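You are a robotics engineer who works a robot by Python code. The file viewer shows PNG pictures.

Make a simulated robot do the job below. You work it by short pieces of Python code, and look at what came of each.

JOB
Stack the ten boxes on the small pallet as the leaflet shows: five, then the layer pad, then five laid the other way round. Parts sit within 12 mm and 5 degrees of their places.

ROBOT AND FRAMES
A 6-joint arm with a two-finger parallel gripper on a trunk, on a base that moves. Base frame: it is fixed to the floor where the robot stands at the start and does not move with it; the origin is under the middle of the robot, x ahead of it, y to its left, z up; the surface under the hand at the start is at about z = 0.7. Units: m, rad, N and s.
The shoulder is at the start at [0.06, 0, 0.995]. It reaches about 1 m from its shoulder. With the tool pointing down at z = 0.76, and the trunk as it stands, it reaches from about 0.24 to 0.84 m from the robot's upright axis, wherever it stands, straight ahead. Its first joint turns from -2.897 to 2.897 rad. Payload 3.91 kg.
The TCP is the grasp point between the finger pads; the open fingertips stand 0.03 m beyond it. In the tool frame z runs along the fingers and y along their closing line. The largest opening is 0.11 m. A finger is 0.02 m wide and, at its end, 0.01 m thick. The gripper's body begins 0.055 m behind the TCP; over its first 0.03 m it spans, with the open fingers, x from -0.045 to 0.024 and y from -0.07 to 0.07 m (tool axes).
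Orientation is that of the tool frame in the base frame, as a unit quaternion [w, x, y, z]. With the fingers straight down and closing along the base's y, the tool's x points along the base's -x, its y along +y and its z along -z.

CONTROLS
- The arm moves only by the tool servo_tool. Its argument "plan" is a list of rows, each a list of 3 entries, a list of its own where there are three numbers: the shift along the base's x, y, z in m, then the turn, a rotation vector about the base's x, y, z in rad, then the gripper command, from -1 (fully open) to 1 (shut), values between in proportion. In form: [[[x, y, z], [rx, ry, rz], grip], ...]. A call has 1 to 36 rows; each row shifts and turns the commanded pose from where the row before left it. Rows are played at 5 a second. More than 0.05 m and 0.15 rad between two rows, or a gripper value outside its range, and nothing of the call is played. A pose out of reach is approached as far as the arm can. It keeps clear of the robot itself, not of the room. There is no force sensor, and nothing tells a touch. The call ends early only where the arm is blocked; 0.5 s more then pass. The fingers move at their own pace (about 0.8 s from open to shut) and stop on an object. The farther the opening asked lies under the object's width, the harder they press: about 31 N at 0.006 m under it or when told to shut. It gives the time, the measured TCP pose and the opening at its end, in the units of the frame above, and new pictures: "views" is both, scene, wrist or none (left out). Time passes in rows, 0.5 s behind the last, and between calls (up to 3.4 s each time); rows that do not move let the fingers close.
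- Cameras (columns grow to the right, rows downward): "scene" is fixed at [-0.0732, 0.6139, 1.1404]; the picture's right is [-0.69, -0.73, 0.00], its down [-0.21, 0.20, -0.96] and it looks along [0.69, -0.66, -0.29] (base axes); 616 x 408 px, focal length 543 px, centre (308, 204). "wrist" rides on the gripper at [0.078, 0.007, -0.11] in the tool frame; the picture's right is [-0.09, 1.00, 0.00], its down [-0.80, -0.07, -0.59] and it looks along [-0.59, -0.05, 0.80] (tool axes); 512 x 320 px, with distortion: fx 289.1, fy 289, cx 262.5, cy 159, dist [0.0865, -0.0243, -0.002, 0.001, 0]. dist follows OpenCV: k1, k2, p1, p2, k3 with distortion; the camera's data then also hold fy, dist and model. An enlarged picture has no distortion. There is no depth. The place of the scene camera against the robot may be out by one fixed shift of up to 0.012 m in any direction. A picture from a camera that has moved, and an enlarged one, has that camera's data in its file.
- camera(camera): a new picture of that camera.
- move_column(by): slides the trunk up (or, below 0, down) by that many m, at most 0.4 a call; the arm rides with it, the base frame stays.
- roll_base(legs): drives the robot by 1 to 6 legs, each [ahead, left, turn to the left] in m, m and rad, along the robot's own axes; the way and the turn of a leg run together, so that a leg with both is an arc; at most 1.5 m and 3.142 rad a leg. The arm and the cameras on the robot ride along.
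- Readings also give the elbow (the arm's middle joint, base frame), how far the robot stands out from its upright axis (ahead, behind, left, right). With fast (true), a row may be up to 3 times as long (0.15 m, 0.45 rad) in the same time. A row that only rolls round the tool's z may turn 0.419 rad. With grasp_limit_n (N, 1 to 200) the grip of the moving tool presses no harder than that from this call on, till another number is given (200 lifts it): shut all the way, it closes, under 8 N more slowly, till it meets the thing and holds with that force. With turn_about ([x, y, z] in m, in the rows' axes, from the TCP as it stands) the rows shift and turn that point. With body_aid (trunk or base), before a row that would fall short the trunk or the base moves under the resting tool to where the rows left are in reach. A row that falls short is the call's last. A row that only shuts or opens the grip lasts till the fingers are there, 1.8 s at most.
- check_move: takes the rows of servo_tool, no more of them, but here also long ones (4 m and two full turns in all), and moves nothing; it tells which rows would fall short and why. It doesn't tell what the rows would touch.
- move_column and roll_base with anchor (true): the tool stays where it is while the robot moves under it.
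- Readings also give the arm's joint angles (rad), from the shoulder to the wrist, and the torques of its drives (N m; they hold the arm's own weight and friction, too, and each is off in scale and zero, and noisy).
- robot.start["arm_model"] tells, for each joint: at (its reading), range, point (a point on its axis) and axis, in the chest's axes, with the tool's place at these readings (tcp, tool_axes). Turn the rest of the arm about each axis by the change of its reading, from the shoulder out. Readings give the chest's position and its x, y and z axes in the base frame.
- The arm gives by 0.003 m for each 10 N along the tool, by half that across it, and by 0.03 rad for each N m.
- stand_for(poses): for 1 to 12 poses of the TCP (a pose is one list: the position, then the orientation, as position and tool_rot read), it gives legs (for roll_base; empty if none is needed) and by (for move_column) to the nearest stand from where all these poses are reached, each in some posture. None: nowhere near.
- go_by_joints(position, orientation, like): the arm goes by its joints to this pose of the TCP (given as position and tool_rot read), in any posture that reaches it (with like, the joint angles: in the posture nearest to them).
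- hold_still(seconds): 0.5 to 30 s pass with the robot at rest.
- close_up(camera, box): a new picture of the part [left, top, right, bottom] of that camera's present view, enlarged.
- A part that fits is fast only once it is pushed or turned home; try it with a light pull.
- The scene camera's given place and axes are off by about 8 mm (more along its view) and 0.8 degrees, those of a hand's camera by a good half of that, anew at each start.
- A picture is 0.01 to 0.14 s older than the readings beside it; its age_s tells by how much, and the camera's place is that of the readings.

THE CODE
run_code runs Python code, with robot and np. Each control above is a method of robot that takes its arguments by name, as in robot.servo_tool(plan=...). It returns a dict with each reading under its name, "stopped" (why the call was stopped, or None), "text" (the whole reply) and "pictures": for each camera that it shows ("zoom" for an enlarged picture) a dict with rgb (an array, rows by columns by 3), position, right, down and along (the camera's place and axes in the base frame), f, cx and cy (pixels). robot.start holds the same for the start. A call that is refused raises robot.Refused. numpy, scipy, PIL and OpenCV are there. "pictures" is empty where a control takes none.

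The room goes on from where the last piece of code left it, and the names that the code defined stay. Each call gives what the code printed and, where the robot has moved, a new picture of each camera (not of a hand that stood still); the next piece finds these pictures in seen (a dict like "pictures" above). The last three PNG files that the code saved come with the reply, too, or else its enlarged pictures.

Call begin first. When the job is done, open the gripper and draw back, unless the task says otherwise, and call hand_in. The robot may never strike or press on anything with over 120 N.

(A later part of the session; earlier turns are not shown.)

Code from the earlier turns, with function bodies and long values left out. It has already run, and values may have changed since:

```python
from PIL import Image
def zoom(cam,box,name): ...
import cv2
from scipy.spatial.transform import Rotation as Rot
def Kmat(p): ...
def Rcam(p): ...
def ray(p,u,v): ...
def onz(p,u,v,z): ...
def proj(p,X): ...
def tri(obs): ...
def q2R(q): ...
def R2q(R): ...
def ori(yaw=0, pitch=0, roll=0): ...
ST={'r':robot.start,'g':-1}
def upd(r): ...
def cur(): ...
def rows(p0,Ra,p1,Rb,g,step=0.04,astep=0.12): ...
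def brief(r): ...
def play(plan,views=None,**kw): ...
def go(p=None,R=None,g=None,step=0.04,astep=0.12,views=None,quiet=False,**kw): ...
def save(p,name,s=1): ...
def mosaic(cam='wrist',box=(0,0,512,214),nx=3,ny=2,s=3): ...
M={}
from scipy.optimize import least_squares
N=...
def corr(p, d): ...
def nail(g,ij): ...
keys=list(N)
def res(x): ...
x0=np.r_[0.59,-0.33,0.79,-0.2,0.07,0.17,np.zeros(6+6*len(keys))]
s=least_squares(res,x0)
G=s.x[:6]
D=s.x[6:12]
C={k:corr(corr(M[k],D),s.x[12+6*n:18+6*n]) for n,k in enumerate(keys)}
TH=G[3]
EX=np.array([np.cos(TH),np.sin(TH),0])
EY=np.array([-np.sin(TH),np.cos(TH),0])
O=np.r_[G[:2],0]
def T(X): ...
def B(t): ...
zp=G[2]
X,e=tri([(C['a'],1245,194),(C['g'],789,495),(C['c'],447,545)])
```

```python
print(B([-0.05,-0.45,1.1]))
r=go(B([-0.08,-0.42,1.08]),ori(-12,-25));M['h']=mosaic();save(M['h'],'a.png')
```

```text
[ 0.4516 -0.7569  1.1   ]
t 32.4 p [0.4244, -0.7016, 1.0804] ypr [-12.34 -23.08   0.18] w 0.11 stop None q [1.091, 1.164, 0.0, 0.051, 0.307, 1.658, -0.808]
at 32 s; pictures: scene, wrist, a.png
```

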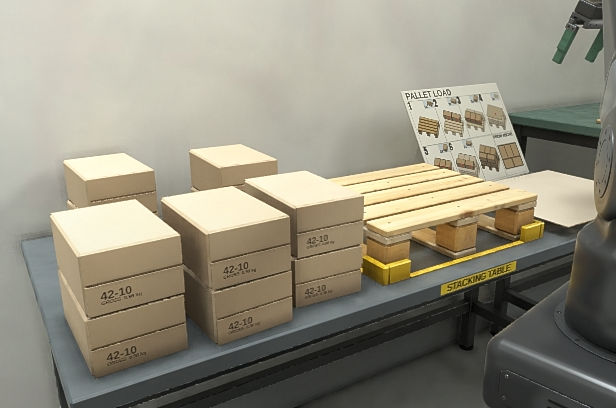

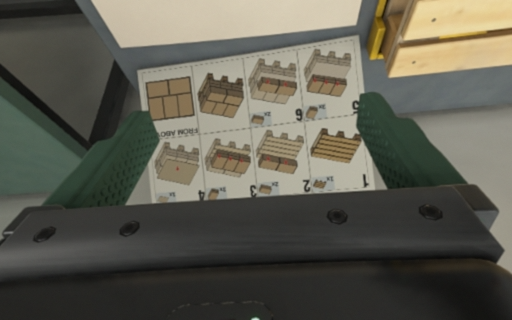

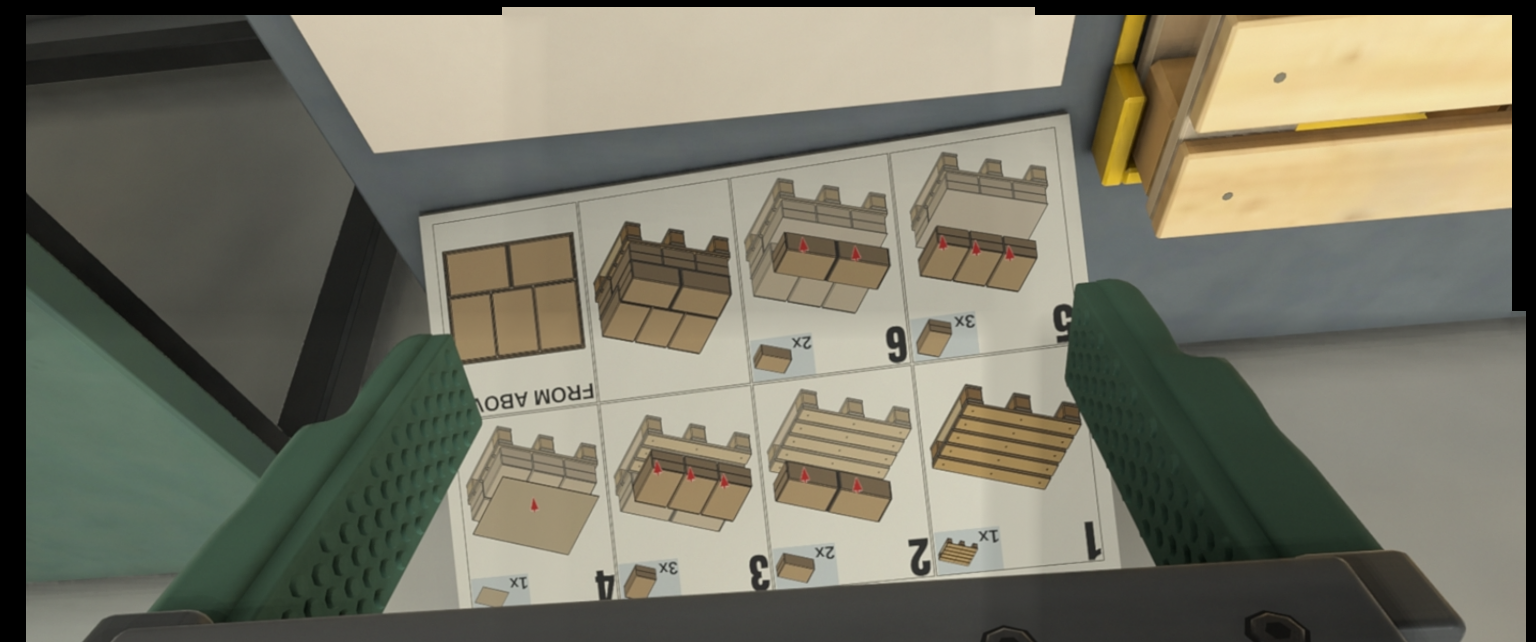

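```python
def zsave(box,name,rot=True,s=2):
    p=robot.close_up(camera='wrist',box=box)['pictures']['zoom']
    im=Image.fromarray(p['rgb'])
    if rot: im=im.rotate(180)
    im.resize((im.width*s,im.height*s),Image.BICUBIC).save(name);return p
L1=zsave([135,68,235,130],'a.png')
L2=zsave([240,42,360,117],'b.png')
L3=zsave([150,120,310,200],'c.png')
```

```text
at 32 s; pictures: a.png, b.png, c.png
```

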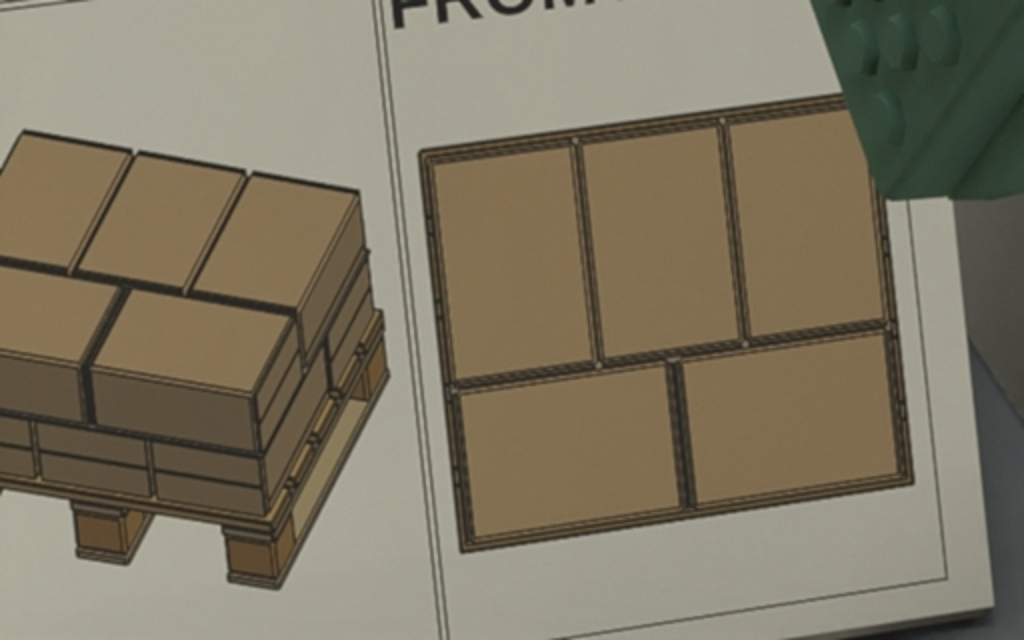

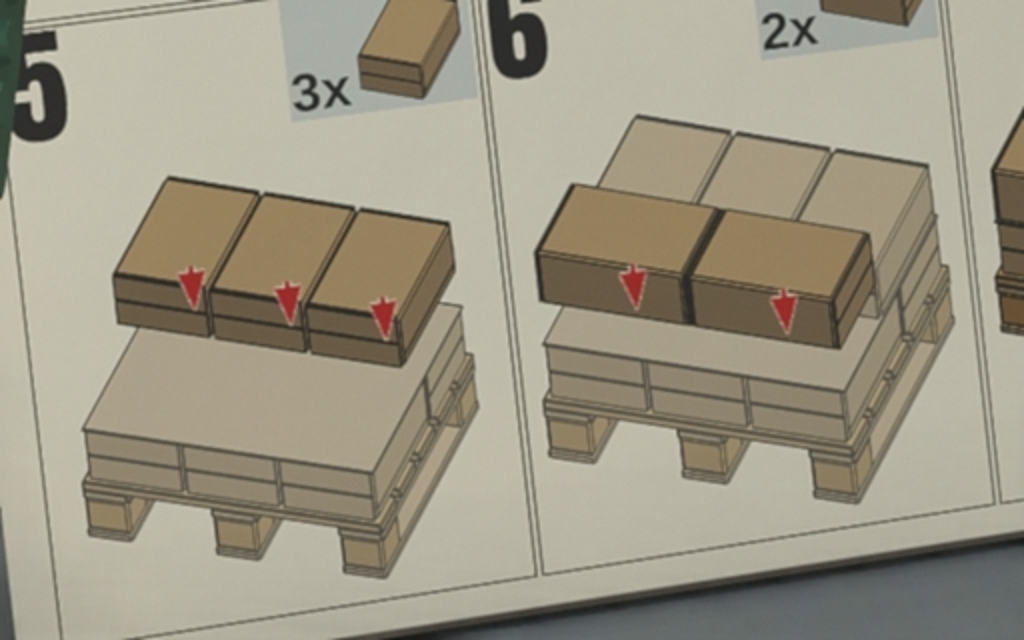

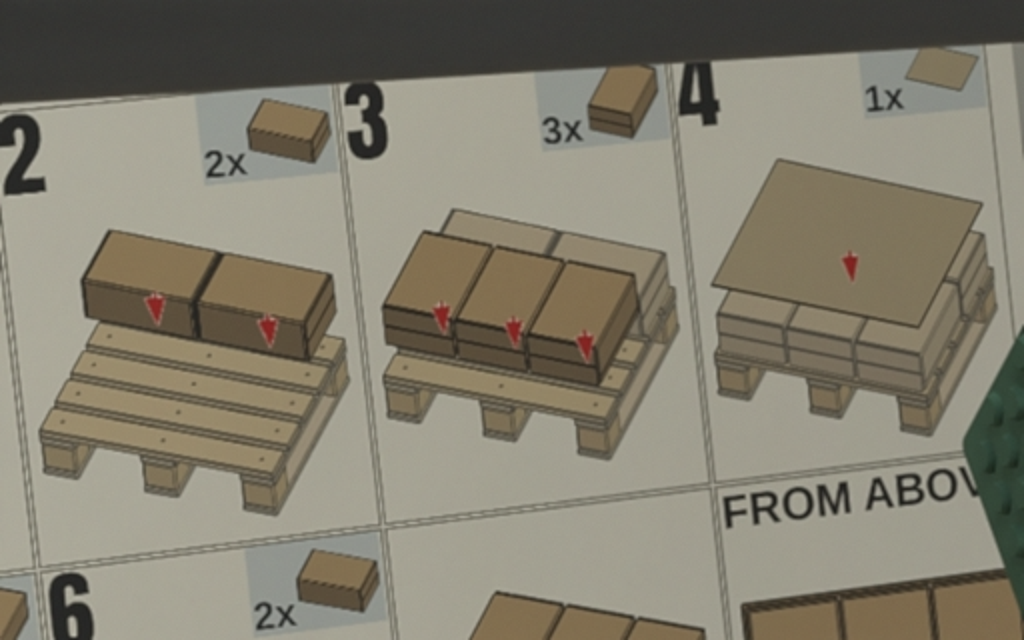

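```python
r=go([0.40,-0.45,1.18],ori(-12,0))
r=go([0.50,0.05,1.20],ori(-8,8));M['i']=mosaic();save(M['i'],'a.png')
r=go([0.52,0.27,1.18],ori(-8,8));M['j']=mosaic();save(M['j'],'b.png')
r=go([0.38,0.17,1.02],ori(-8,-12));M['k']=mosaic();save(M['k'],'c.png')
for k in 'hijk':C[k]=corr(M[k],D)
```

```text
t 34.3 p [0.4001, -0.4491, 1.1832] ypr [-12.06   0.2   -0.25] w 0.11 stop None q [0.801, 0.579, 0.0, 0.836, -0.009, 1.723, -0.593]
t 37.9 p [0.4998, 0.0509, 1.1982] ypr [-8.06  7.8  -0.21] w 0.11 stop None q [-0.239, 0.354, 0.0, 1.108, 0.049, 1.808, 0.389]
t 39.7 p [0.5227, 0.2714, 1.1794] ypr [-7.7   8.28  0.02] w 0.11 stop None q [-0.613, 0.571, 0.0, 0.848, 0.103, 1.827, 0.766]
t 41.6 p [0.3778, 0.1681, 1.0199] ypr [ -8.22 -11.95   0.28] w 0.11 stop None q [-0.756, 0.166, 0.0, 1.909, -0.197, 0.939, 1.005]
at 42 s; pictures: scene, wrist, a.png, b.png, c.png
```

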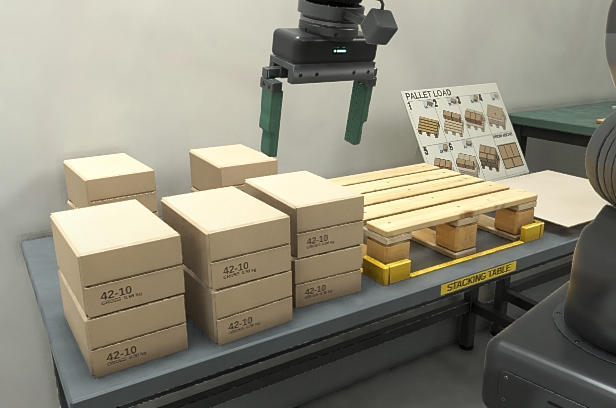

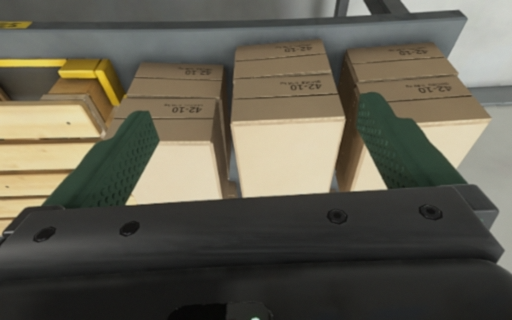

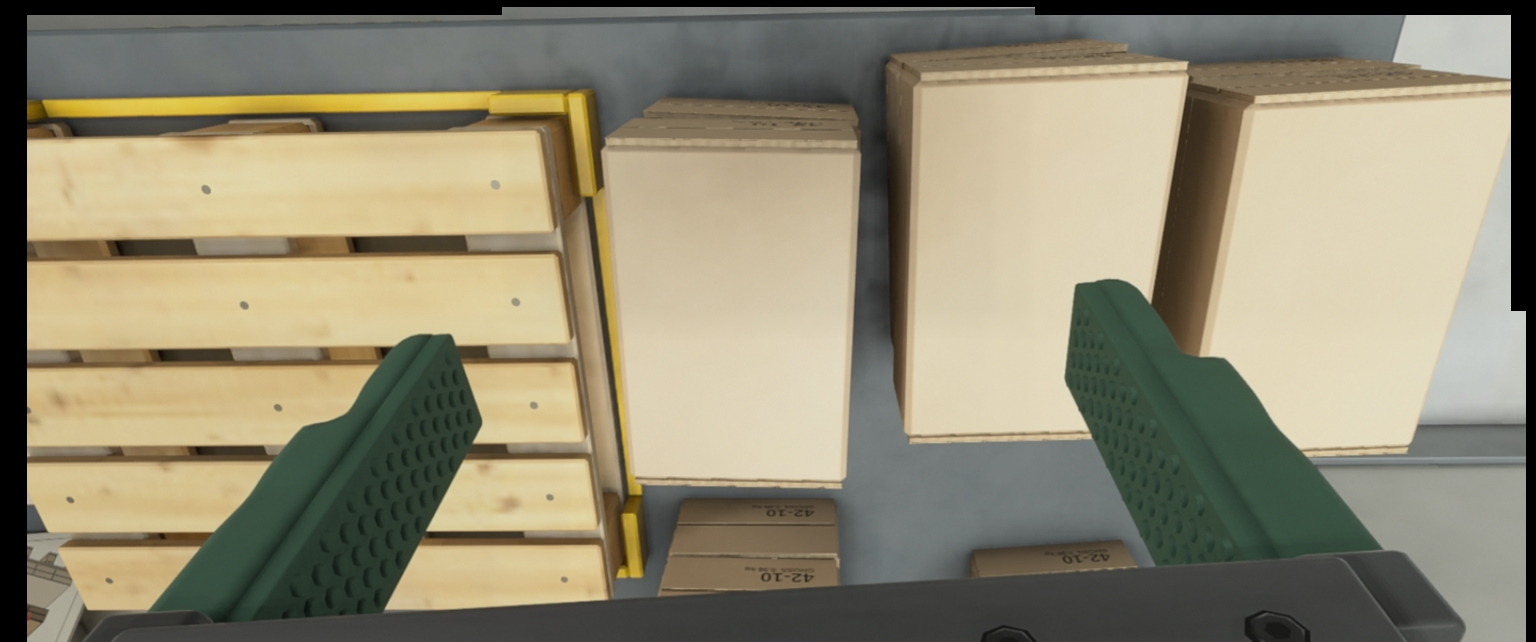

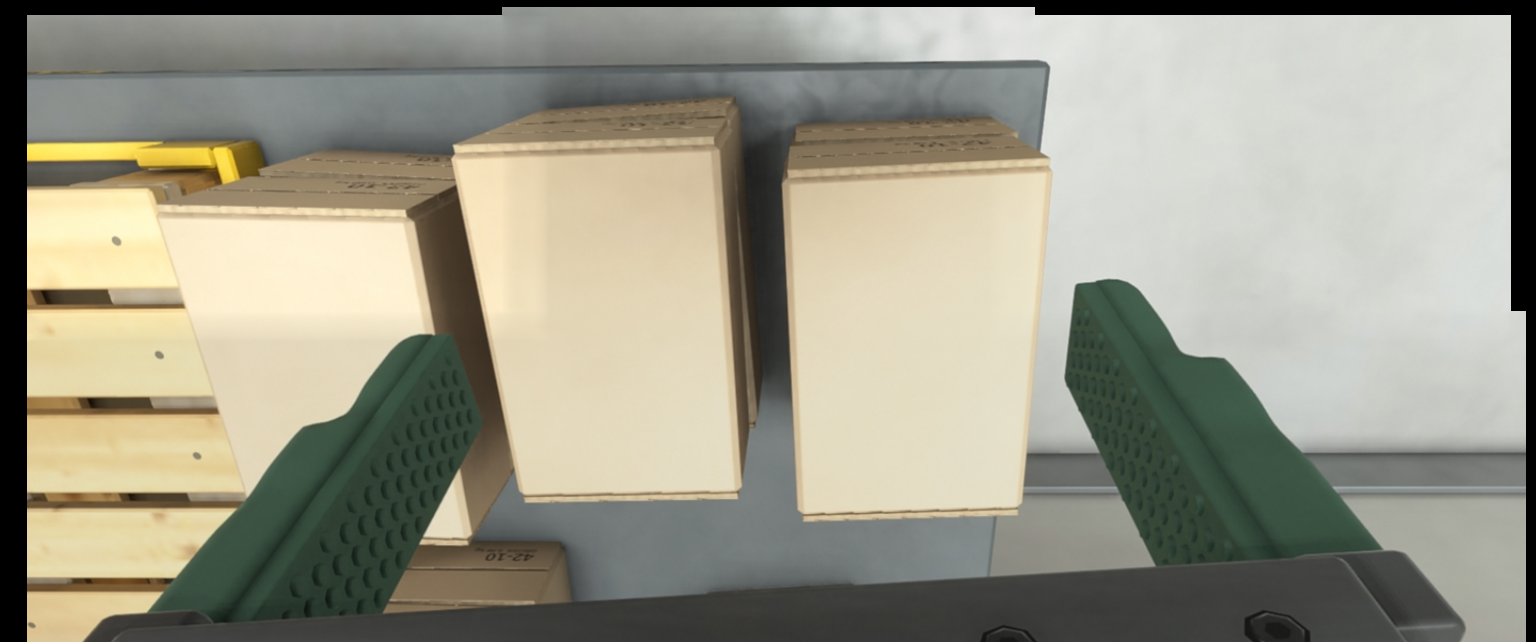

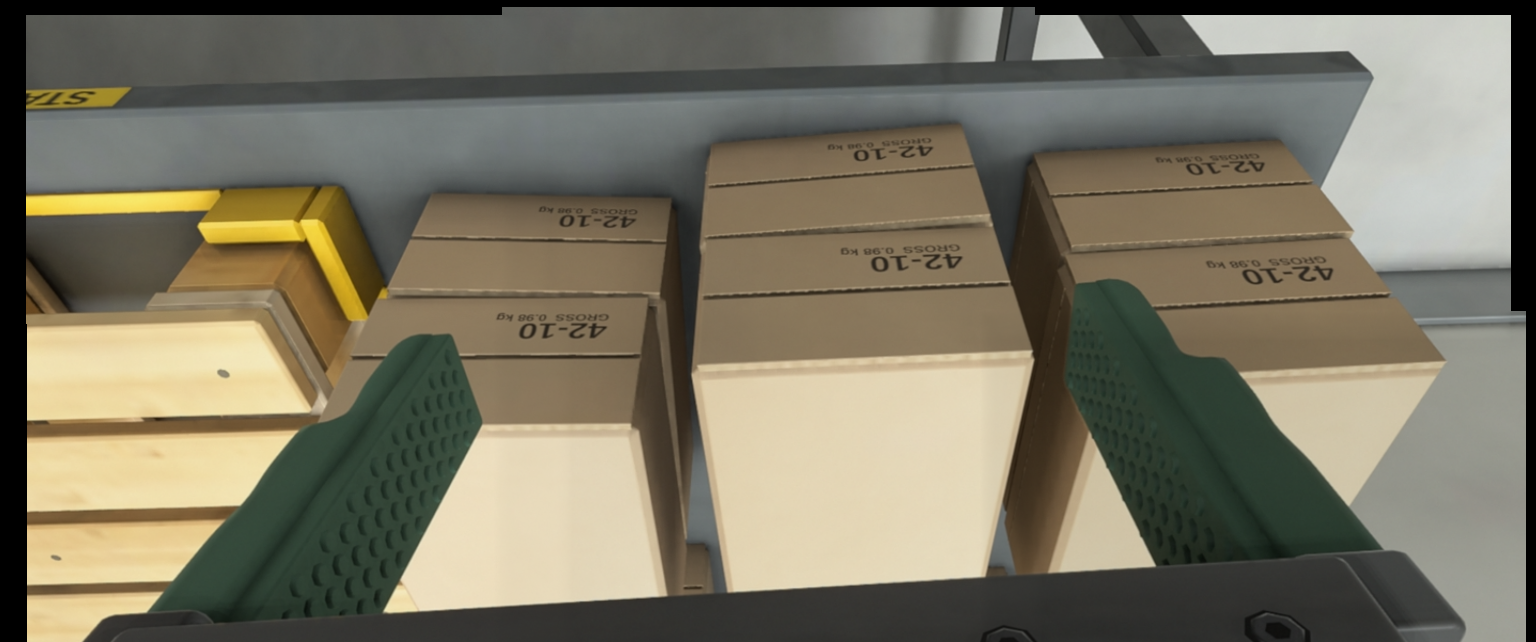

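```python
def tt(name,*obs):
    X,e=tri([(C[k],u,v) for k,u,v in obs]);print(name,T(X),e);return T(X)
a=tt('B front -y',('i',919,70),('j',453,145),('k',695,366))
b=tt('B front +y',('i',1187,62),('j',717,137),('k',1032,351))
print(np.linalg.norm(a-b))
c=tt('B back -y',('i',910,443),('j',525,502))
print(np.linalg.norm(a-c))
a=tt('A front -y',('i',606,139),('j',159,206),('f',1190,170))
b=tt('A front +y',('i',856,140),('j',406,209),('k',633,424),('f',1445,157))
print(np.linalg.norm(a-b))
c=tt('A back +y',('i',841,488),('j',467,545),('a',167,149))
print(np.linalg.norm(b-c))
tt('C front +y',('j',1049,157),('k',1446,362))
tt('C front -y',('j',788,169),('i',1254,96))
tt('table corner',('j',1049,66),('k',1373,77))
tt('table corner low',('j',1046,61),('k',1349,51))
tt('B bottom +y',('j',733,98),('k',960,123),('i',1126,42))
tt('A bottom -y',('k',430,195),('i',660,99),('f',1110,84))
print('nail',T(onz(C['i'],495,185,zp)),T(onz(C['j'],116,241,zp)),T(onz(C['k'],223,373,zp)))
```

```text
B front -y [-0.2016  0.4099  0.8687] [array([0.4, 4. ]), array([-2.4, -3.1]), array([ 1.4, -1. ])]
B front +y [-0.2033  0.5347  0.867 ] [array([0.2, 3. ]), array([-1.9, -1.7]), array([ 1.6, -1.2])]
0.12483121784774598
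B back -y [-0.0073  0.4152  0.8697] [array([0.2, 1.4]), array([-0.2, -1.3])]
0.19443426227861096
A front -y [-0.1737  0.2577  0.8652] [array([0.4, 2.3]), array([-0.7, -2. ]), array([ 0.1, -0. ])]
A front +y [-0.1715  0.3814  0.8681] [array([1.2, 2.9]), array([-0.9, -1.1]), array([-0.9, -0.3]), array([ 0.4, -1.2])]
0.1237356461966155
A back +y [0.0231 0.3753 0.8678] [array([-0.6,  1. ]), array([ 0.1, -1.5]), array([-1. , -0.7])]
0.19468746498340325
C front +y [-0.1926  0.6918  0.868 ] [array([ 0.5, -0.4]), array([-0.8,  0.4])]
C front -y [-0.1887  0.5687  0.8675] [array([-0.2, -1.6]), array([-0.1,  1.7])]
table corner [-0.2219  0.7307  0.6941] [array([ 0.3, -0.3]), array([-0.6,  0.5])]
table corner low [-0.2219  0.7353  0.6619] [array([-1.8,  1.8]), array([ 3.1, -1.9])]
B bottom +y [-0.2105  0.5369  0.723 ] [array([ 6.6, -5.4]), array([18.9, 17. ]), array([-23.2,  -5.5])]
A bottom -y [-0.1789  0.2615  0.7055] [array([-0.3,  1.3]), array([ 1.2, -1.1]), array([-1.1,  0.3])]
nail [-0.1415  0.1738  0.7953] [-0.1398  0.1737  0.7953] [-0.1407  0.1726  0.7953]
at 42 s; pictures: none, as the robot has not moved
```

```python
AM=robot.start['arm_model'];AT=np.array(AM['at']);PT=np.array(AM['point']);AX=np.array(AM['axis']);RG=np.array(AM['range'])
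JI=[0,1,3,4,5,6]
def fk(q):
    R=np.eye(3);t=np.zeros(3);pts=[]
    for i in JI:
        pts.append(R@PT[i]+t)
        a=AX[i]/np.linalg.norm(AX[i]);Ri=Rot.from_rotvec(a*(q[i]-AT[i])).as_matrix()
        t=t+R@(PT[i]-Ri@PT[i]);R=R@Ri
    return R@np.array(AM['tcp'])+t,R@np.array(AM['tool_axes']).T,np.array(pts)
def chest(r=None):
    r=r or ST['r'];return np.array(r['chest position']),np.array(r['chest axes']).T
c,Rc=chest();p,R,pts=fk(ST['r']['joint angles']);print(c+Rc@p,ST['r']['position'],(Rot.from_matrix(Rc@R)*q2R(ST['r']['tool_rot']).inv()).as_rotvec())
print(fk(np.zeros(7)))
r=go([0.45,0.12,1.15],ori(-8,0))
r=go([0.68,0.07,1.12],ori(-8,2));M['l']=mosaic();save(M['l'],'a.png');C['l']=corr(M['l'],D)
print(T([0,0,0]))
```

```text
[0.3771 0.1694 1.0201] [0.3778, 0.1681, 1.0199] [ 0.0008 -0.001   0.0006]
(array([ 0.0592, -0.0632,  0.9952]), array([[ 1.    , -0.    , -0.0005],
       [ 0.    ,  1.    ,  0.001 ],
       [ 0.0005, -0.001 ,  1.    ]]), array([[ 0.0597,  0.0008, -0.1799],
       [ 0.0596,  0.001 ,  0.0001],
       [ 0.0094,  0.0014,  0.4301],
       [ 0.0593,  0.0015,  0.5454],
       [ 0.0592, -0.0634,  0.7902],
       [ 0.0592, -0.0633,  0.8602]]))
t 42.9 p [0.4499, 0.1182, 1.1508] ypr [-8.14  0.01  0.11] w 0.11 stop None q [-0.456, 0.218, 0.0, 1.407, 0.002, 1.515, 0.595]
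t 44.7 p [0.6809, 0.0719, 1.1183] ypr [-8.03  1.85  0.1 ] w 0.11 stop None q [-0.216, 0.77, 0.0, 0.7, 0.01, 1.698, 0.356]
[-0.6495  0.1961  0.    ]
at 45 s; pictures: scene, wrist, a.png
```

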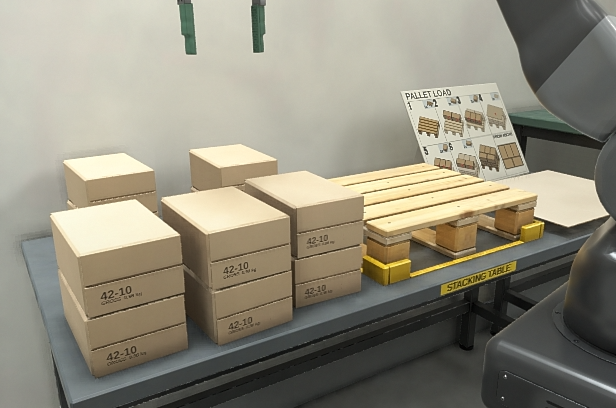

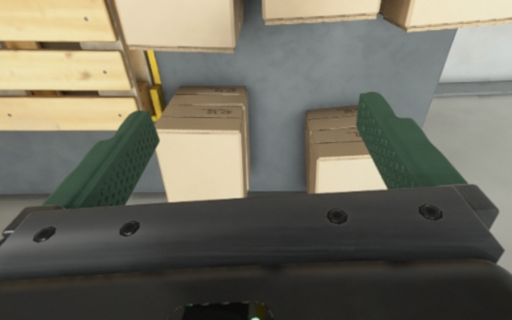

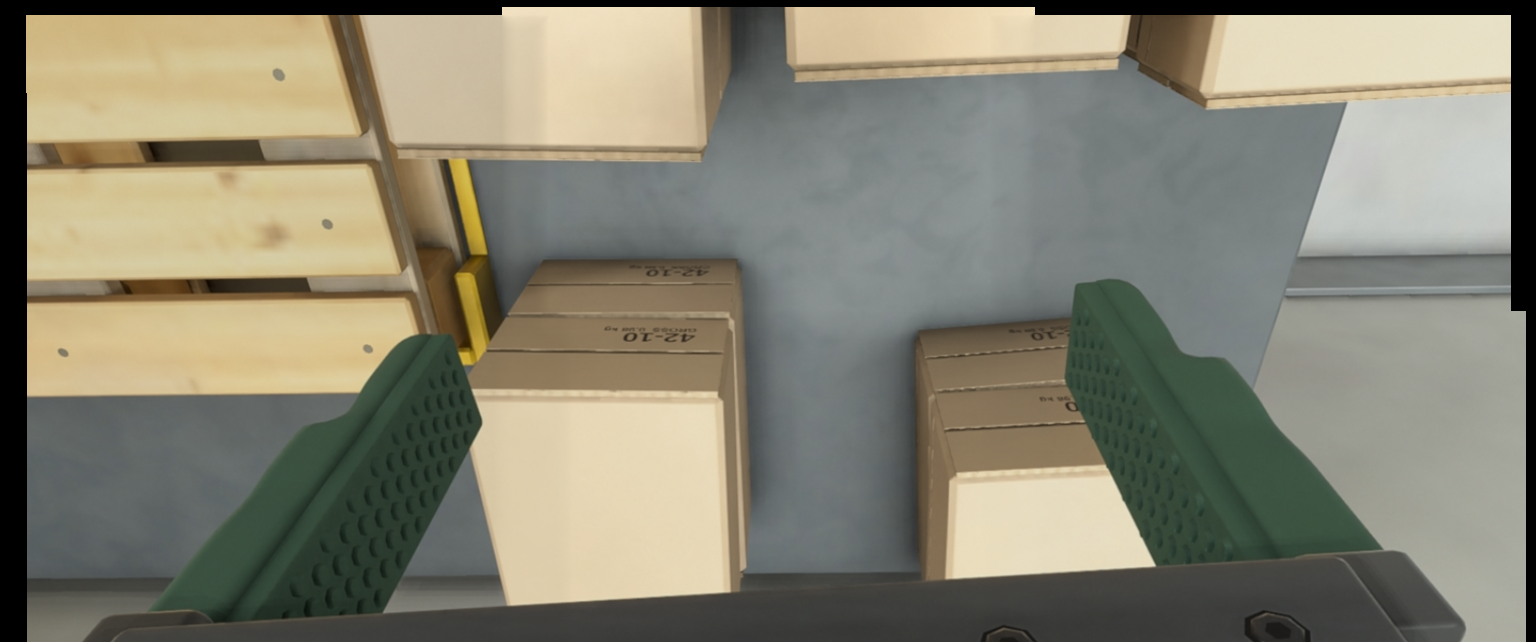

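```python
ZT=0.70;H=0.084;BW=0.125;BL=0.195
for k,uv,z in [('l',(721,391),.868),('l',(476,388),.868),('l',(953,472),.868),('l',(1100,466),.868),('l',(544,260),.7),('l',(737,260),.7),('l',(920,331),.7),('l',(830,573),.7),('l',(100,578),.7),('l',(1290,285),.7),('l',(398,158),.868),('l',(701,161),.868),('i',(681,499),.7),('i',(975,549),.7),('i',(1121,541),.7),('f',(30,100),.7),('f',(900,18),.7),('g',(30,200),.7)]:
    print(k,uv,T(onz(C[k],*uv,z)))
RT=Rot.from_euler('z',TH)   # table frame -> base frame
def vert(yaw=0,pitch=0): return RT*ori(yaw,pitch)
def horiz(yaw=0,side=1,down=0):
    # fingers along table heading yaw, closing vertically; side=+1: camera on the left of the fingers
    z=np.array([1,0,0.]);x=np.array([0,side,0.]);y=np.cross(z,x)
    return RT*Rot.from_euler('z',yaw,degrees=True)*Rot.from_euler('y',down,degrees=True)*Rot.from_matrix(np.stack([x,y,z],1))
def ik_all(p,R,c,Rc):
    # analytic-ish: wrist centre then wrist angles; elbow up, facing forward
    pl=Rc.T@(np.array(p)-c);Rl=Rc.T@R.as_matrix()
    w=pl-0.205*Rl[:,2]-np.array([0.0596,0.001,0]);off=0.0645
    rr=w[0]**2+w[1]**2-off**2
    if rr<0:return []
    r_=np.sqrt(rr);q1=-(np.arctan2(w[1],w[0])+np.arctan2(off,r_))
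    a=np.hypot(.05,.43);b=np.hypot(.05,.36);d=np.hypot(r_,w[2])
    cc=(d*d-a*a-b*b)/(2*a*b)
    if abs(cc)>1:return []
    e=np.arccos(cc);q4=e-np.arctan2(.05,.43)-np.arctan2(.05,.36)
    q2=np.arctan2(r_,w[2])-np.arctan2(b*np.sin(e),a+b*np.cos(e))+np.arctan2(.05,.43)
    Rw=(Rot.from_euler('z',-q1)*Rot.from_euler('y',q2+q4)).as_matrix().T@Rl
    al,be,ga=Rot.from_matrix(Rw).as_euler('ZYZ')
    wr=lambda x:(x+np.pi)%(2*np.pi)-np.pi
    return [np.array([q1,q2,0,q4,wr(al),be,wr(ga)]),np.array([q1,q2,0,q4,wr(al+np.pi),-be,wr(ga+np.pi)])]
c,Rc=chest();p,R=cur();print(ik_all(p,R,c,Rc),ST['r']['joint angles'])
```

```text
l (721, 391) [0.1304 0.3765 0.868 ]
l (476, 388) [0.1272 0.2594 0.868 ]
l (953, 472) [0.1787 0.4914 0.868 ]
l (1100, 466) [0.1759 0.565  0.868 ]
l (544, 260) [0.1273 0.2517 0.7   ]
l (737, 260) [0.1291 0.3747 0.7   ]
l (920, 331) [0.18   0.4944 0.7   ]
l (830, 573) [0.3923 0.4365 0.7   ]
l (100, 578) [ 0.3915 -0.1612  0.7   ]
l (1290, 285) [0.1509 0.7298 0.7   ]
l (398, 158) [0.0204 0.2513 0.868 ]
l (701, 161) [0.0236 0.3749 0.868 ]
i (681, 499) [0.127 0.25  0.7  ]
i (975, 549) [0.1775 0.4965 0.7   ]
i (1121, 541) [0.17   0.6179 0.7   ]
f (30, 100) [-0.2272 -0.4556  0.7   ]
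f (900, 18) [-0.228   0.1268  0.7   ]
g (30, 200) [-0.1111 -0.6838  0.7   ]
[array([-0.2123,  0.7684,  0.    ,  0.7019,  0.013 ,  1.6994,  0.354 ]), array([-0.2123,  0.7684,  0.    ,  0.7019, -3.1286, -1.6994, -2.7876])] [-0.216, 0.77, 0.0, 0.7, 0.01, 1.698, 0.356]
at 45 s; pictures: none, as the robot has not moved
```

```python
r=go([0.45,-0.1,1.25],ori(-20,0))
r=go([0.28,-0.38,1.25],ori(-100,-10),views='wrist');p1=r['pictures']['wrist']
r=go([0.15,-0.42,1.25],ori(-170,-15),views='wrist');p2=r['pictures']['wrist']
r=go([0.15,-0.42,1.25],ori(-215,-15),views='wrist');p3=r['pictures']['wrist']
r=go([0.28,-0.38,1.25],ori(-100,0))
r=go([0.45,-0.05,1.25],ori(0,0))
r=go([0.35,0.25,1.25],ori(95,-15),views='wrist');p4=r['pictures']['wrist']
r=go([0.25,0.33,1.25],ori(160,-15),views='wrist');p5=r['pictures']['wrist']
im=np.vstack([np.hstack([p['rgb'][::-1,::-1] for p in (p1,p2,p3)]),np.hstack([p['rgb'][::-1,::-1] for p in (p4,p5,p5)])])
Image.fromarray(im).save('a.png')
```

```text
t 47.4 p [0.4504, -0.0984, 1.2524] ypr [-19.58  -0.04  -0.23] w 0.11 stop None q [0.082, 0.195, 0.0, 1.152, -0.003, 1.796, 0.26]
t 50.4 p [0.2801, -0.3843, 1.2482] ypr [-100.09   -9.69   -0.04] w 0.11 stop None q [0.84, 0.229, 0.0, 1.157, -0.134, 1.651, 0.89]
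t 53.8 p [0.1495, -0.418, 1.253] ypr [-169.83  -15.02    0.17] w 0.11 stop None q [1.086, 0.269, 0.0, 1.133, -0.26, 1.81, 1.824]
t 55.6 p [0.1505, -0.4204, 1.2487] ypr [144.67 -15.08  -0.02] w 0.11 stop None q [1.143, 0.356, 0.0, 1.011, -0.143, 2.0, 2.571]
t 59.5 p [0.2808, -0.3786, 1.2512] ypr [-99.66   0.     0.  ] w 0.11 stop None q [0.894, 0.278, 0.0, 1.059, 0.002, 1.801, 0.846]
t 63.5 p [0.451, -0.051, 1.2497] ypr [-0.34 -0.   -0.23] w 0.11 stop None q [-0.04, 0.173, 0.0, 1.183, -0.005, 1.784, 0.045]
t 67.0 p [0.3484, 0.2522, 1.2498] ypr [ 95.3  -14.97   0.12] w 0.11 stop None q [-0.778, 0.075, 0.0, 1.265, 0.202, 1.632, -0.855]
t 69.5 p [0.2506, 0.3294, 1.2487] ypr [159.88 -15.15   0.12] w 0.11 stop None q [-1.07, 0.168, 0.0, 1.162, 0.272, 1.843, -1.653]
at 69 s; pictures: scene, wrist, a.png
```

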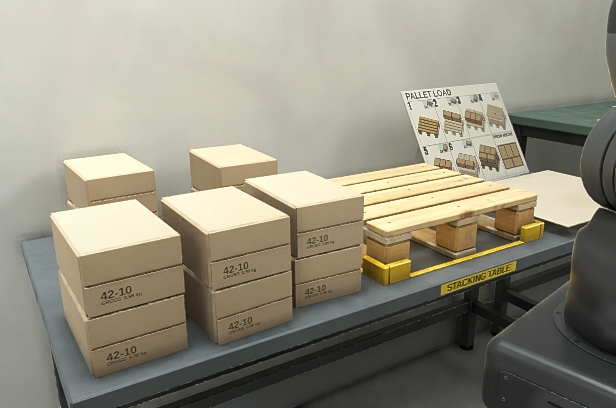

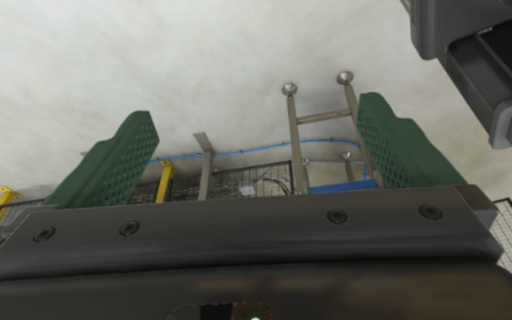

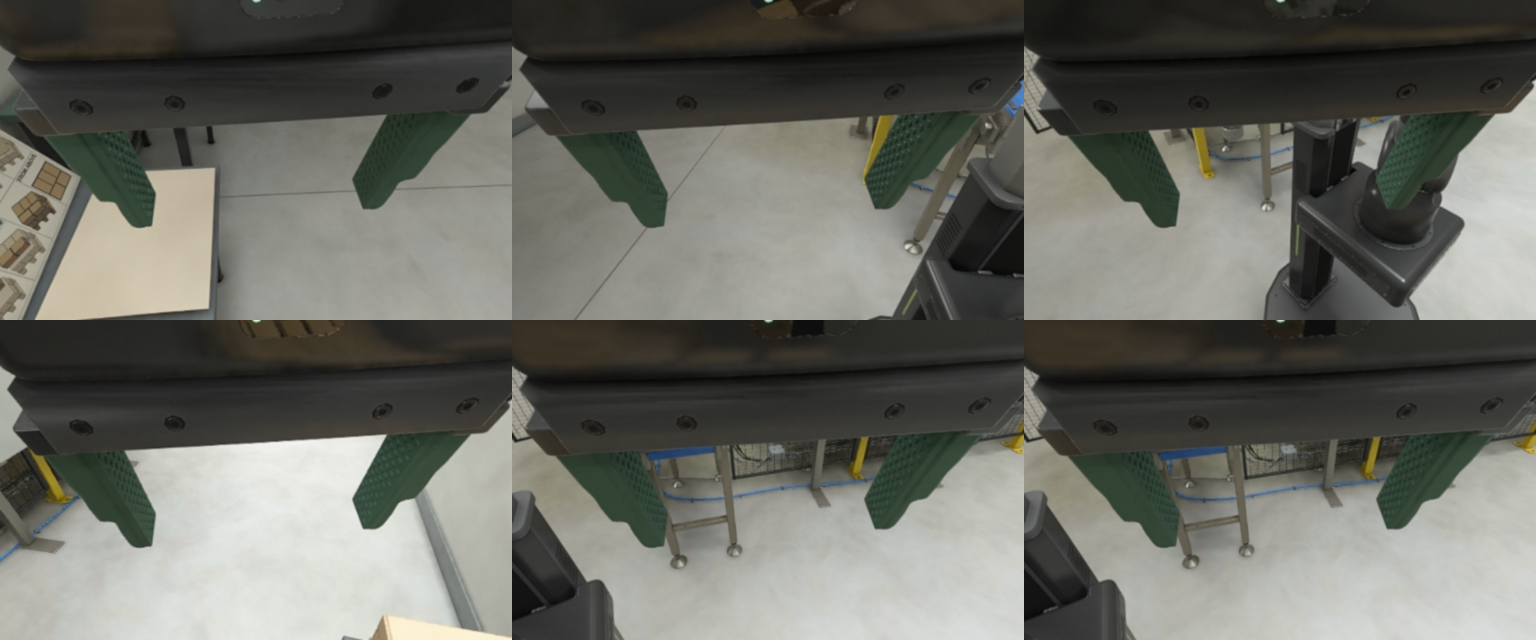

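```python
for uv in [(289,89),(345,77),(202,140),(168,165)]:print('behind',T(onz(p5,*uv,0.0)))
print(T(onz(p2,511-400,319-247,0)))
def stand(tx,ty,z=1.12,h=0): return B([tx,ty,z]),(RT*Rot.from_euler('z',h,degrees=True)).as_matrix()
def show(name,t,R,st):
    s=ik_all(B(t),R,*st)
    ok=[q for q in s if np.all(q>=RG[:,0]-1e-9)&np.all(q<=RG[:,1]+1e-9)]
    print(name,[np.round(q,2) for q in ok] if ok else ('NO',[np.round(q,2) for q in s]))
for st_ in [(-0.78,0.3,1.0),(-0.78,0.3,1.12),(-0.85,0.3,1.0)]:
    st=stand(*st_);print(st_)
    show('behind A',[0.04,0.317,0.84],vert(),st)
    show('pick A top',[-0.21,0.317,0.826],horiz(0,1),st)
    show('pre A top',[-0.28,0.317,0.826],horiz(0,1),st)
    show('pre bottom',[-0.33,0.317,0.742],horiz(0,1),st)
    show('lifted',[-0.25,0.317,0.95],horiz(0,1),st)
    show('place',[-0.21,0.13,0.837],horiz(0,1),st)
    show('place',[-0.21,-0.13,0.837],horiz(0,-1),st)
for st_ in [(-0.65,-0.35,1.12),(-0.6,-0.5,1.12),(-0.6,-0.2,1.12)]:
    st=stand(*st_);print(st_)
    for sd in (1,-1):
        show('side',[0.06,-0.24,0.837],horiz(90,sd),st)
        show('side pre',[0.06,-0.31,0.837],horiz(90,sd),st)
```

```text
behind [-1.433   0.6057  0.    ]
behind [-1.4306  0.2974  0.    ]
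behind [-1.7126  1.2458  0.    ]
behind [-1.911   1.5948  0.    ]
[-1.4265  0.294   0.    ]
(-0.78, 0.3, 1.0)
behind A [array([-0.11,  1.35,  0.  ,  0.36,  0.  ,  1.43,  0.11])]
pick A top [array([-0.26,  1.27,  0.  ,  2.01,  0.27, -1.7 ,  1.61])]
pre A top [array([-0.34,  1.36,  0.  ,  2.17, -2.77,  1.94, -1.43]), array([-0.34,  1.36,  0.  ,  2.17,  0.37, -1.94,  1.71])]
pre bottom ('NO', [array([-0.44,  1.69,  0.  ,  2.1 , -2.61,  2.15, -1.26]), array([-0.44,  1.69,  0.  ,  2.1 ,  0.53, -2.15,  1.89])])
lifted [array([-0.31,  0.89,  0.  ,  2.24, -2.84,  1.55, -1.58]), array([-0.31,  0.89,  0.  ,  2.24,  0.31, -1.55,  1.57])]
place [array([ 0.33,  1.21,  0.  ,  1.91,  2.82,  1.55, -1.56]), array([ 0.33,  1.21,  0.  ,  1.91, -0.33, -1.55,  1.58])]
place [array([0.83, 1.27, 0.  , 1.37, 2.24, 1.24, 1.96]), array([ 0.83,  1.27,  0.  ,  1.37, -0.9 , -1.24, -1.19])]
(-0.78, 0.3, 1.12)
behind A [array([-0.11,  1.51,  0.  ,  0.34,  0.  ,  1.29,  0.11])]
pick A top [array([-0.26,  1.58,  0.  ,  1.79,  0.27, -1.8 ,  1.63])]
pre A top [array([-0.34,  1.67,  0.  ,  1.93, -2.76,  2.01, -1.4 ]), array([-0.34,  1.67,  0.  ,  1.93,  0.38, -2.01,  1.74])]
pre bottom ('NO', [array([-0.44,  1.94,  0.  ,  1.8 , -2.62,  2.11, -1.29]), array([-0.44,  1.94,  0.  ,  1.8 ,  0.52, -2.11,  1.85])])
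lifted [array([-0.31,  1.3 ,  0.  ,  2.11, -2.83,  1.82, -1.49]), array([-0.31,  1.3 ,  0.  ,  2.11,  0.32, -1.82,  1.65])]
place [array([ 0.33,  1.52,  0.  ,  1.71,  2.82,  1.66, -1.6 ]), array([ 0.33,  1.52,  0.  ,  1.71, -0.33, -1.66,  1.54])]
place [array([0.83, 1.53, 0.  , 1.2 , 2.27, 1.3 , 1.88]), array([ 0.83,  1.53,  0.  ,  1.2 , -0.87, -1.3 , -1.26])]
(-0.85, 0.3, 1.0)
behind A ('NO', [])
pick A top [array([-0.22,  1.23,  0.  ,  1.82,  0.22, -1.49,  1.55])]
pre A top [array([-0.26,  1.27,  0.  ,  2.01,  0.27, -1.7 ,  1.61])]
pre bottom [array([-0.32,  1.55,  0.  ,  1.97, -2.8 ,  1.94, -1.45]), array([-0.32,  1.55,  0.  ,  1.97,  0.34, -1.94,  1.7 ])]
lifted [array([-0.24,  0.88,  0.  ,  2.04,  0.25, -1.36,  1.52])]
place [array([ 0.27,  1.21,  0.  ,  1.73, -0.28, -1.38,  1.63])]
place [array([0.74, 1.31, 0.  , 1.22, 2.3 , 1.13, 2.01]), array([ 0.74,  1.31,  0.  ,  1.22, -0.84, -1.13, -1.13])]
(-0.65, -0.35, 1.12)
side [array([ 0.05,  1.67,  0.  ,  0.67,  1.54,  1.61, -0.78]), array([ 0.05,  1.67,  0.  ,  0.67, -1.6 , -1.61,  2.36])]
side pre [array([ 0.15,  1.7 ,  0.  ,  0.6 ,  1.47,  1.69, -0.73]), array([ 0.15,  1.7 ,  0.  ,  0.6 , -1.67, -1.69,  2.41])]
side [array([0.05, 1.67, 0.  , 0.67, 1.54, 1.61, 2.36]), array([ 0.05,  1.67,  0.  ,  0.67, -1.6 , -1.61, -0.78])]
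side pre [array([0.15, 1.7 , 0.  , 0.6 , 1.47, 1.69, 2.41]), array([ 0.15,  1.7 ,  0.  ,  0.6 , -1.67, -1.69, -0.73])]
(-0.6, -0.5, 1.12)
side [array([-0.2 ,  1.6 ,  0.  ,  0.93,  1.73,  1.46, -0.96]), array([-0.2 ,  1.6 ,  0.  ,  0.93, -1.41, -1.46,  2.18])]
side pre [array([-0.08,  1.59,  0.  ,  0.94,  1.64,  1.52, -0.96]), array([-0.08,  1.59,  0.  ,  0.94, -1.5 , -1.52,  2.18])]
side [array([-0.2 ,  1.6 ,  0.  ,  0.93,  1.73,  1.46,  2.18]), array([-0.2 ,  1.6 ,  0.  ,  0.93, -1.41, -1.46, -0.96])]
side pre [array([-0.08,  1.59,  0.  ,  0.94,  1.64,  1.52,  2.18]), array([-0.08,  1.59,  0.  ,  0.94, -1.5 , -1.52, -0.96])]
(-0.6, -0.2, 1.12)
side [array([ 0.29,  1.66,  0.  ,  0.72,  1.36,  1.77, -0.83]), array([ 0.29,  1.66,  0.  ,  0.72, -1.78, -1.77,  2.31])]
side pre [array([ 0.39,  1.72,  0.  ,  0.56,  1.31,  1.86, -0.74]), array([ 0.39,  1.72,  0.  ,  0.56, -1.83, -1.86,  2.4 ])]
side [array([0.29, 1.66, 0.  , 0.72, 1.36, 1.77, 2.31]), array([ 0.29,  1.66,  0.  ,  0.72, -1.78, -1.77, -0.83])]
side pre [array([0.39, 1.72, 0.  , 0.56, 1.31, 1.86, 2.4 ]), array([ 0.39,  1.72,  0.  ,  0.56, -1.83, -1.86, -0.74])]
at 69 s; pictures: none, as the robot has not moved
```

```python
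src=np.float32([(419,151),(875,89),(913,484),(461,552)])
dst=np.float32([(0,0),(404,0),(404,339),(0,339)])
Hh=cv2.getPerspectiveTransform(src,dst*2.5+40)
im=np.array(Image.fromarray(L1['rgb']).rotate(180).resize((1024,640),Image.BICUBIC))
w=cv2.warpPerspective(im,Hh,(1090,930),flags=cv2.INTER_CUBIC)
for y in np.arange(-200,201,20):
    u=int(40+2.5*(202-y));cv2.line(w,(u,0),(u,25),(255,0,0));cv2.putText(w,str(y),(u-12,925),0,.4,(255,0,0))
for x in np.arange(-160,161,20):
    v=int(40+2.5*(169.5-x));cv2.line(w,(0,v),(25,v),(255,0,0));cv2.putText(w,str(x),(1055,v+4),0,.4,(255,0,0))
Image.fromarray(w).save('a.png')
Hm=cv2.getPerspectiveTransform(src,dst)
for uv in [(575,141),(722,121),(599,365),(745,344),(673,360),(690,508),(453,390),(890,326)]:
    a=cv2.perspectiveTransform(np.float32([[uv]]),Hm)[0,0];print(uv,169.5-a[1],202-a[0])
p=C['l'];Rt=q2R(p['tool'][1])
for k in 'aefgil':
    p=C[k];Rt=q2R(p['tool'][1])
    print(np.round(proj(p,[p['tool'][0]+Rt.apply([x,y,.03]) for x,y in [(.01,-.055),(-.01,-.055),(.01,.055),(-.01,.055)]])).ravel())
q=ik_all(B([0.06,-0.24,0.837]),horiz(90,1),*stand(-.6,-.5))[0];c,Rc=stand(-.6,-.5);pp,RR,_=fk(q);print(T(c+Rc@pp),(Rot.from_matrix(Rc@RR)*horiz(90,1).inv()).magnitude())
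```

```text
(575, 141) 160.17183 66.263855
(722, 121) 160.13356 -63.996582
(599, 365) -29.765182 65.22618
(745, 344) -29.846405 -64.794556
(673, 360) -34.551636 -0.006881714
(690, 508) -161.42892 -1.8875122
(453, 390) -33.021606 194.25676
(890, 326) -32.348175 -195.03793
[ 452.  324.  484.  417. 1070.  274. 1059.  375.]
[ 454.  327.  486.  420. 1071.  278. 1059.  378.]
[ 455.  336.  488.  429. 1073.  287. 1061.  386.]
[ 451.  329.  484.  422. 1069.  280. 1058.  380.]
[ 458.  332.  490.  424. 1075.  282. 1063.  382.]
[ 455.  329.  488.  422. 1076.  280. 1064.  380.]
[-0.0058 -0.1771  0.7997] 0.0011290303233115963
at 69 s; pictures: a.png
```

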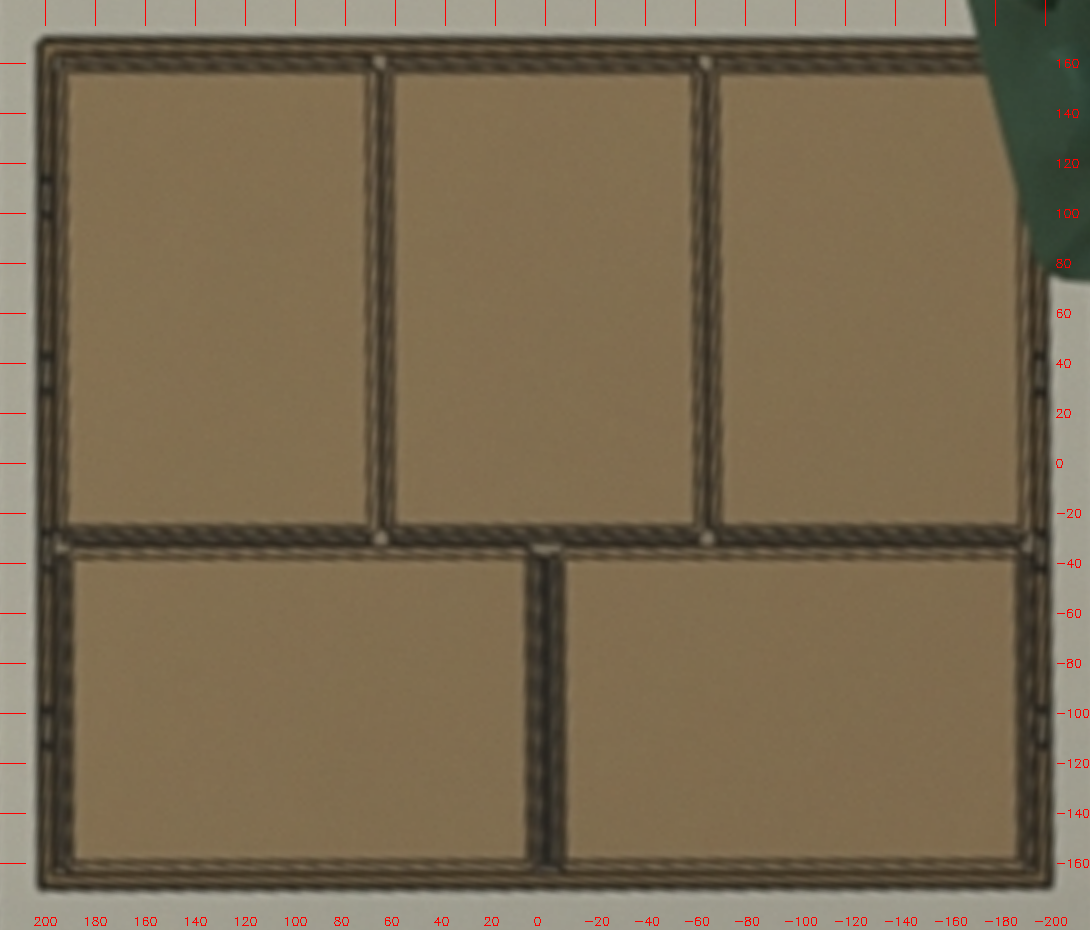

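```python
def ikn(p,R,c,Rc,q0):
    pl=Rc.T@(np.array(p)-c);Rl=Rc.T@R.as_matrix()
    def f(x):
        q=np.zeros(7);q[JI]=x;pp,RR,_=fk(q)
        return np.r_[pp-pl,0.3*Rot.from_matrix(RR@Rl.T).as_rotvec()]
    s=least_squares(f,np.array(q0,float)[JI],method='lm');q=np.zeros(7);q[JI]=s.x
    return q,np.linalg.norm(s.fun)
def inrange(q,m=0.0): return np.all(q[JI]>=RG[JI,0]+m)&np.all(q[JI]<=RG[JI,1]-m)
def iks(p,R,st=None):
    st=st or chest();out=[]
    seeds=ik_all(p,R,*st) or ik_all(np.array(p)*0.9+st[0]*0.1,R,*st)
    for q0 in seeds:
        q,e=ikn(p,R,*st,q0);q=(q+np.pi)%(2*np.pi)-np.pi
        if e<1e-3:out.append(q)
    return out
def show(name,t,R,st=None):
    print(name,[(list(np.round(q,2)),'ok' if inrange(q) else 'OUT') for q in iks(B(t),R,st)])
np.set_printoptions(legacy='1.25') if np.__version__>='2' else None
for st_ in [(-0.9,0.2,1.0)]:
    st=stand(*st_);print(st_)
    show('pick A top',[-0.21,0.317,0.826],horiz(0,1),st)
    show('pre bottom',[-0.33,0.317,0.742],horiz(0,1),st)
    show('lifted',[-0.25,0.317,0.95],horiz(0,1),st)
    show('place',[-0.21,-0.13,0.837],horiz(0,1),st)
for st_ in [(-0.65,-0.3,1.0),(-0.65,-0.2,1.0),(-0.65,-0.1,1.05)]:
    st=stand(*st_);print(st_)
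    for sd in (1,):
        show('side',[0.06,-0.24,0.837],horiz(90,sd),st)
        show('side pre',[0.06,-0.31,0.837],horiz(90,sd),st)
r=go([0.40,0.15,1.25],ori(60,0))
r=go([0.45,0.0,1.2],ori(-12,0))
def basepose(r=None):
    r=r or ST['r'];x,y,h=r['robot x, y, heading'];return T([x,y,0])[:2],h-TH
def base_to(tx,ty,h=0.0,**kw):
    (x,y),hh=basepose();d=np.array([tx-x,ty-y]);dh=np.radians(h)-hh
    loc=Rot.from_euler('z',-hh).apply([d[0],d[1],0])
    legs=[]
    if abs(dh)<0.015:
        legs=[[float(loc[0]),float(loc[1]),0.0]]
    else:
        legs=[[float(loc[0]),float(loc[1]),0.0],[0.0,0.0,float(dh)]]
    r=upd(robot.roll_base(legs=legs,**kw));print('base',basepose(),r['stopped']);return r
r=base_to(-0.68,0.25);print(r['text'])
```

```text
(-0.9, 0.2, 1.0)
pick A top [([-0.12, 1.24, 0.0, 1.66, -3.02, 1.33, -1.6], 'OUT'), ([-0.4, 1.23, 0.0, 1.57, 0.42, -1.26, 1.43], 'ok')]
pre bottom [([-0.17, 1.48, 0.0, 1.84, -2.97, 1.75, -1.54], 'OUT'), ([-0.54, 1.46, 0.0, 1.73, 0.54, -1.61, 1.6], 'ok')]
lifted [([-0.13, 0.92, 0.0, 1.87, -3.0, 1.22, -1.62], 'OUT'), ([-0.44, 0.9, 0.0, 1.77, 0.48, -1.14, 1.36], 'ok')]
place [([0.74, 1.26, 0.0, 1.22, 2.28, 1.1, -1.08], 'ok'), ([0.56, 1.28, 0.0, 1.43, -0.61, -1.21, 1.81], 'ok')]
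(-0.65, -0.3, 1.0)
side [([0.21, 1.41, 0.0, 0.7, 1.46, 1.75, -0.55], 'ok'), ([0.24, 1.45, 0.0, 0.98, -1.75, -1.73, 2.27], 'ok')]
side pre [([0.31, 1.44, 0.0, 0.61, 1.43, 1.84, -0.5], 'ok'), ([0.34, 1.49, 0.0, 0.88, -1.82, -1.81, 2.31], 'ok')]
(-0.65, -0.2, 1.0)
side [([0.35, 1.46, 0.0, 0.56, 1.41, 1.88, -0.48], 'ok'), ([0.39, 1.51, 0.0, 0.82, -1.84, -1.85, 2.34], 'ok')]
side pre [([0.44, 1.52, 0.0, 0.41, 1.41, 1.98, -0.4], 'ok'), ([0.48, 1.58, 0.0, 0.65, -1.88, -1.94, 2.43], 'ok')]
(-0.65, -0.1, 1.05)
side [([0.47, 1.66, 0.0, 0.24, 1.41, 2.02, -0.37], 'OUT'), ([0.52, 1.73, 0.0, 0.44, -1.88, -1.99, 2.48], 'ok')]
side pre [([0.56, 1.81, 0.0, -0.11, 1.49, 2.13, -0.15], 'OUT')]
t 72.8 p [0.4016, 0.1487, 1.2492] ypr [59.85  0.1   0.06] w 0.11 stop None q [-0.583, 0.127, 0.0, 1.232, 0.002, 1.784, -0.463]
t 75.5 p [0.4503, 0.0003, 1.201] ypr [-12.05  -0.02  -0.23] w 0.11 stop None q [-0.169, 0.164, 0.0, 1.328, -0.003, 1.649, 0.379]
base (array([-0.6796,  0.2558]), 0.0010488345208917726) None
time: 77.4
position: [0.4213, -0.0316, 1.2012]
tool_rot: [0.001, 0.209, 0.978, -0.001]
width: 0.11
joint angles: [-0.171, 0.162, 0.0, 1.328, -0.003, 1.649, 0.377]
joint torques: [-0.11, -9.22, -0.24, -10.28, -0.8, -0.09, -0.1]
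elbow: [0.0626, 0.0479, 1.4286]
trunk travel left (down, up): [-0.41, 0.13]
robot x, y, heading: [-0.017, 0.0646, -0.209]
stands out: [0.497, 0.28, 0.28, 0.28]
chest position: [-0.0189, 0.063, 0.9935]
chest axes: [[0.9773, -0.2117, -0.0005], [0.2117, 0.9773, -0.0001], [0.0005, 0.0, 1.0]]
at 77 s; pictures: scene, wrist
```

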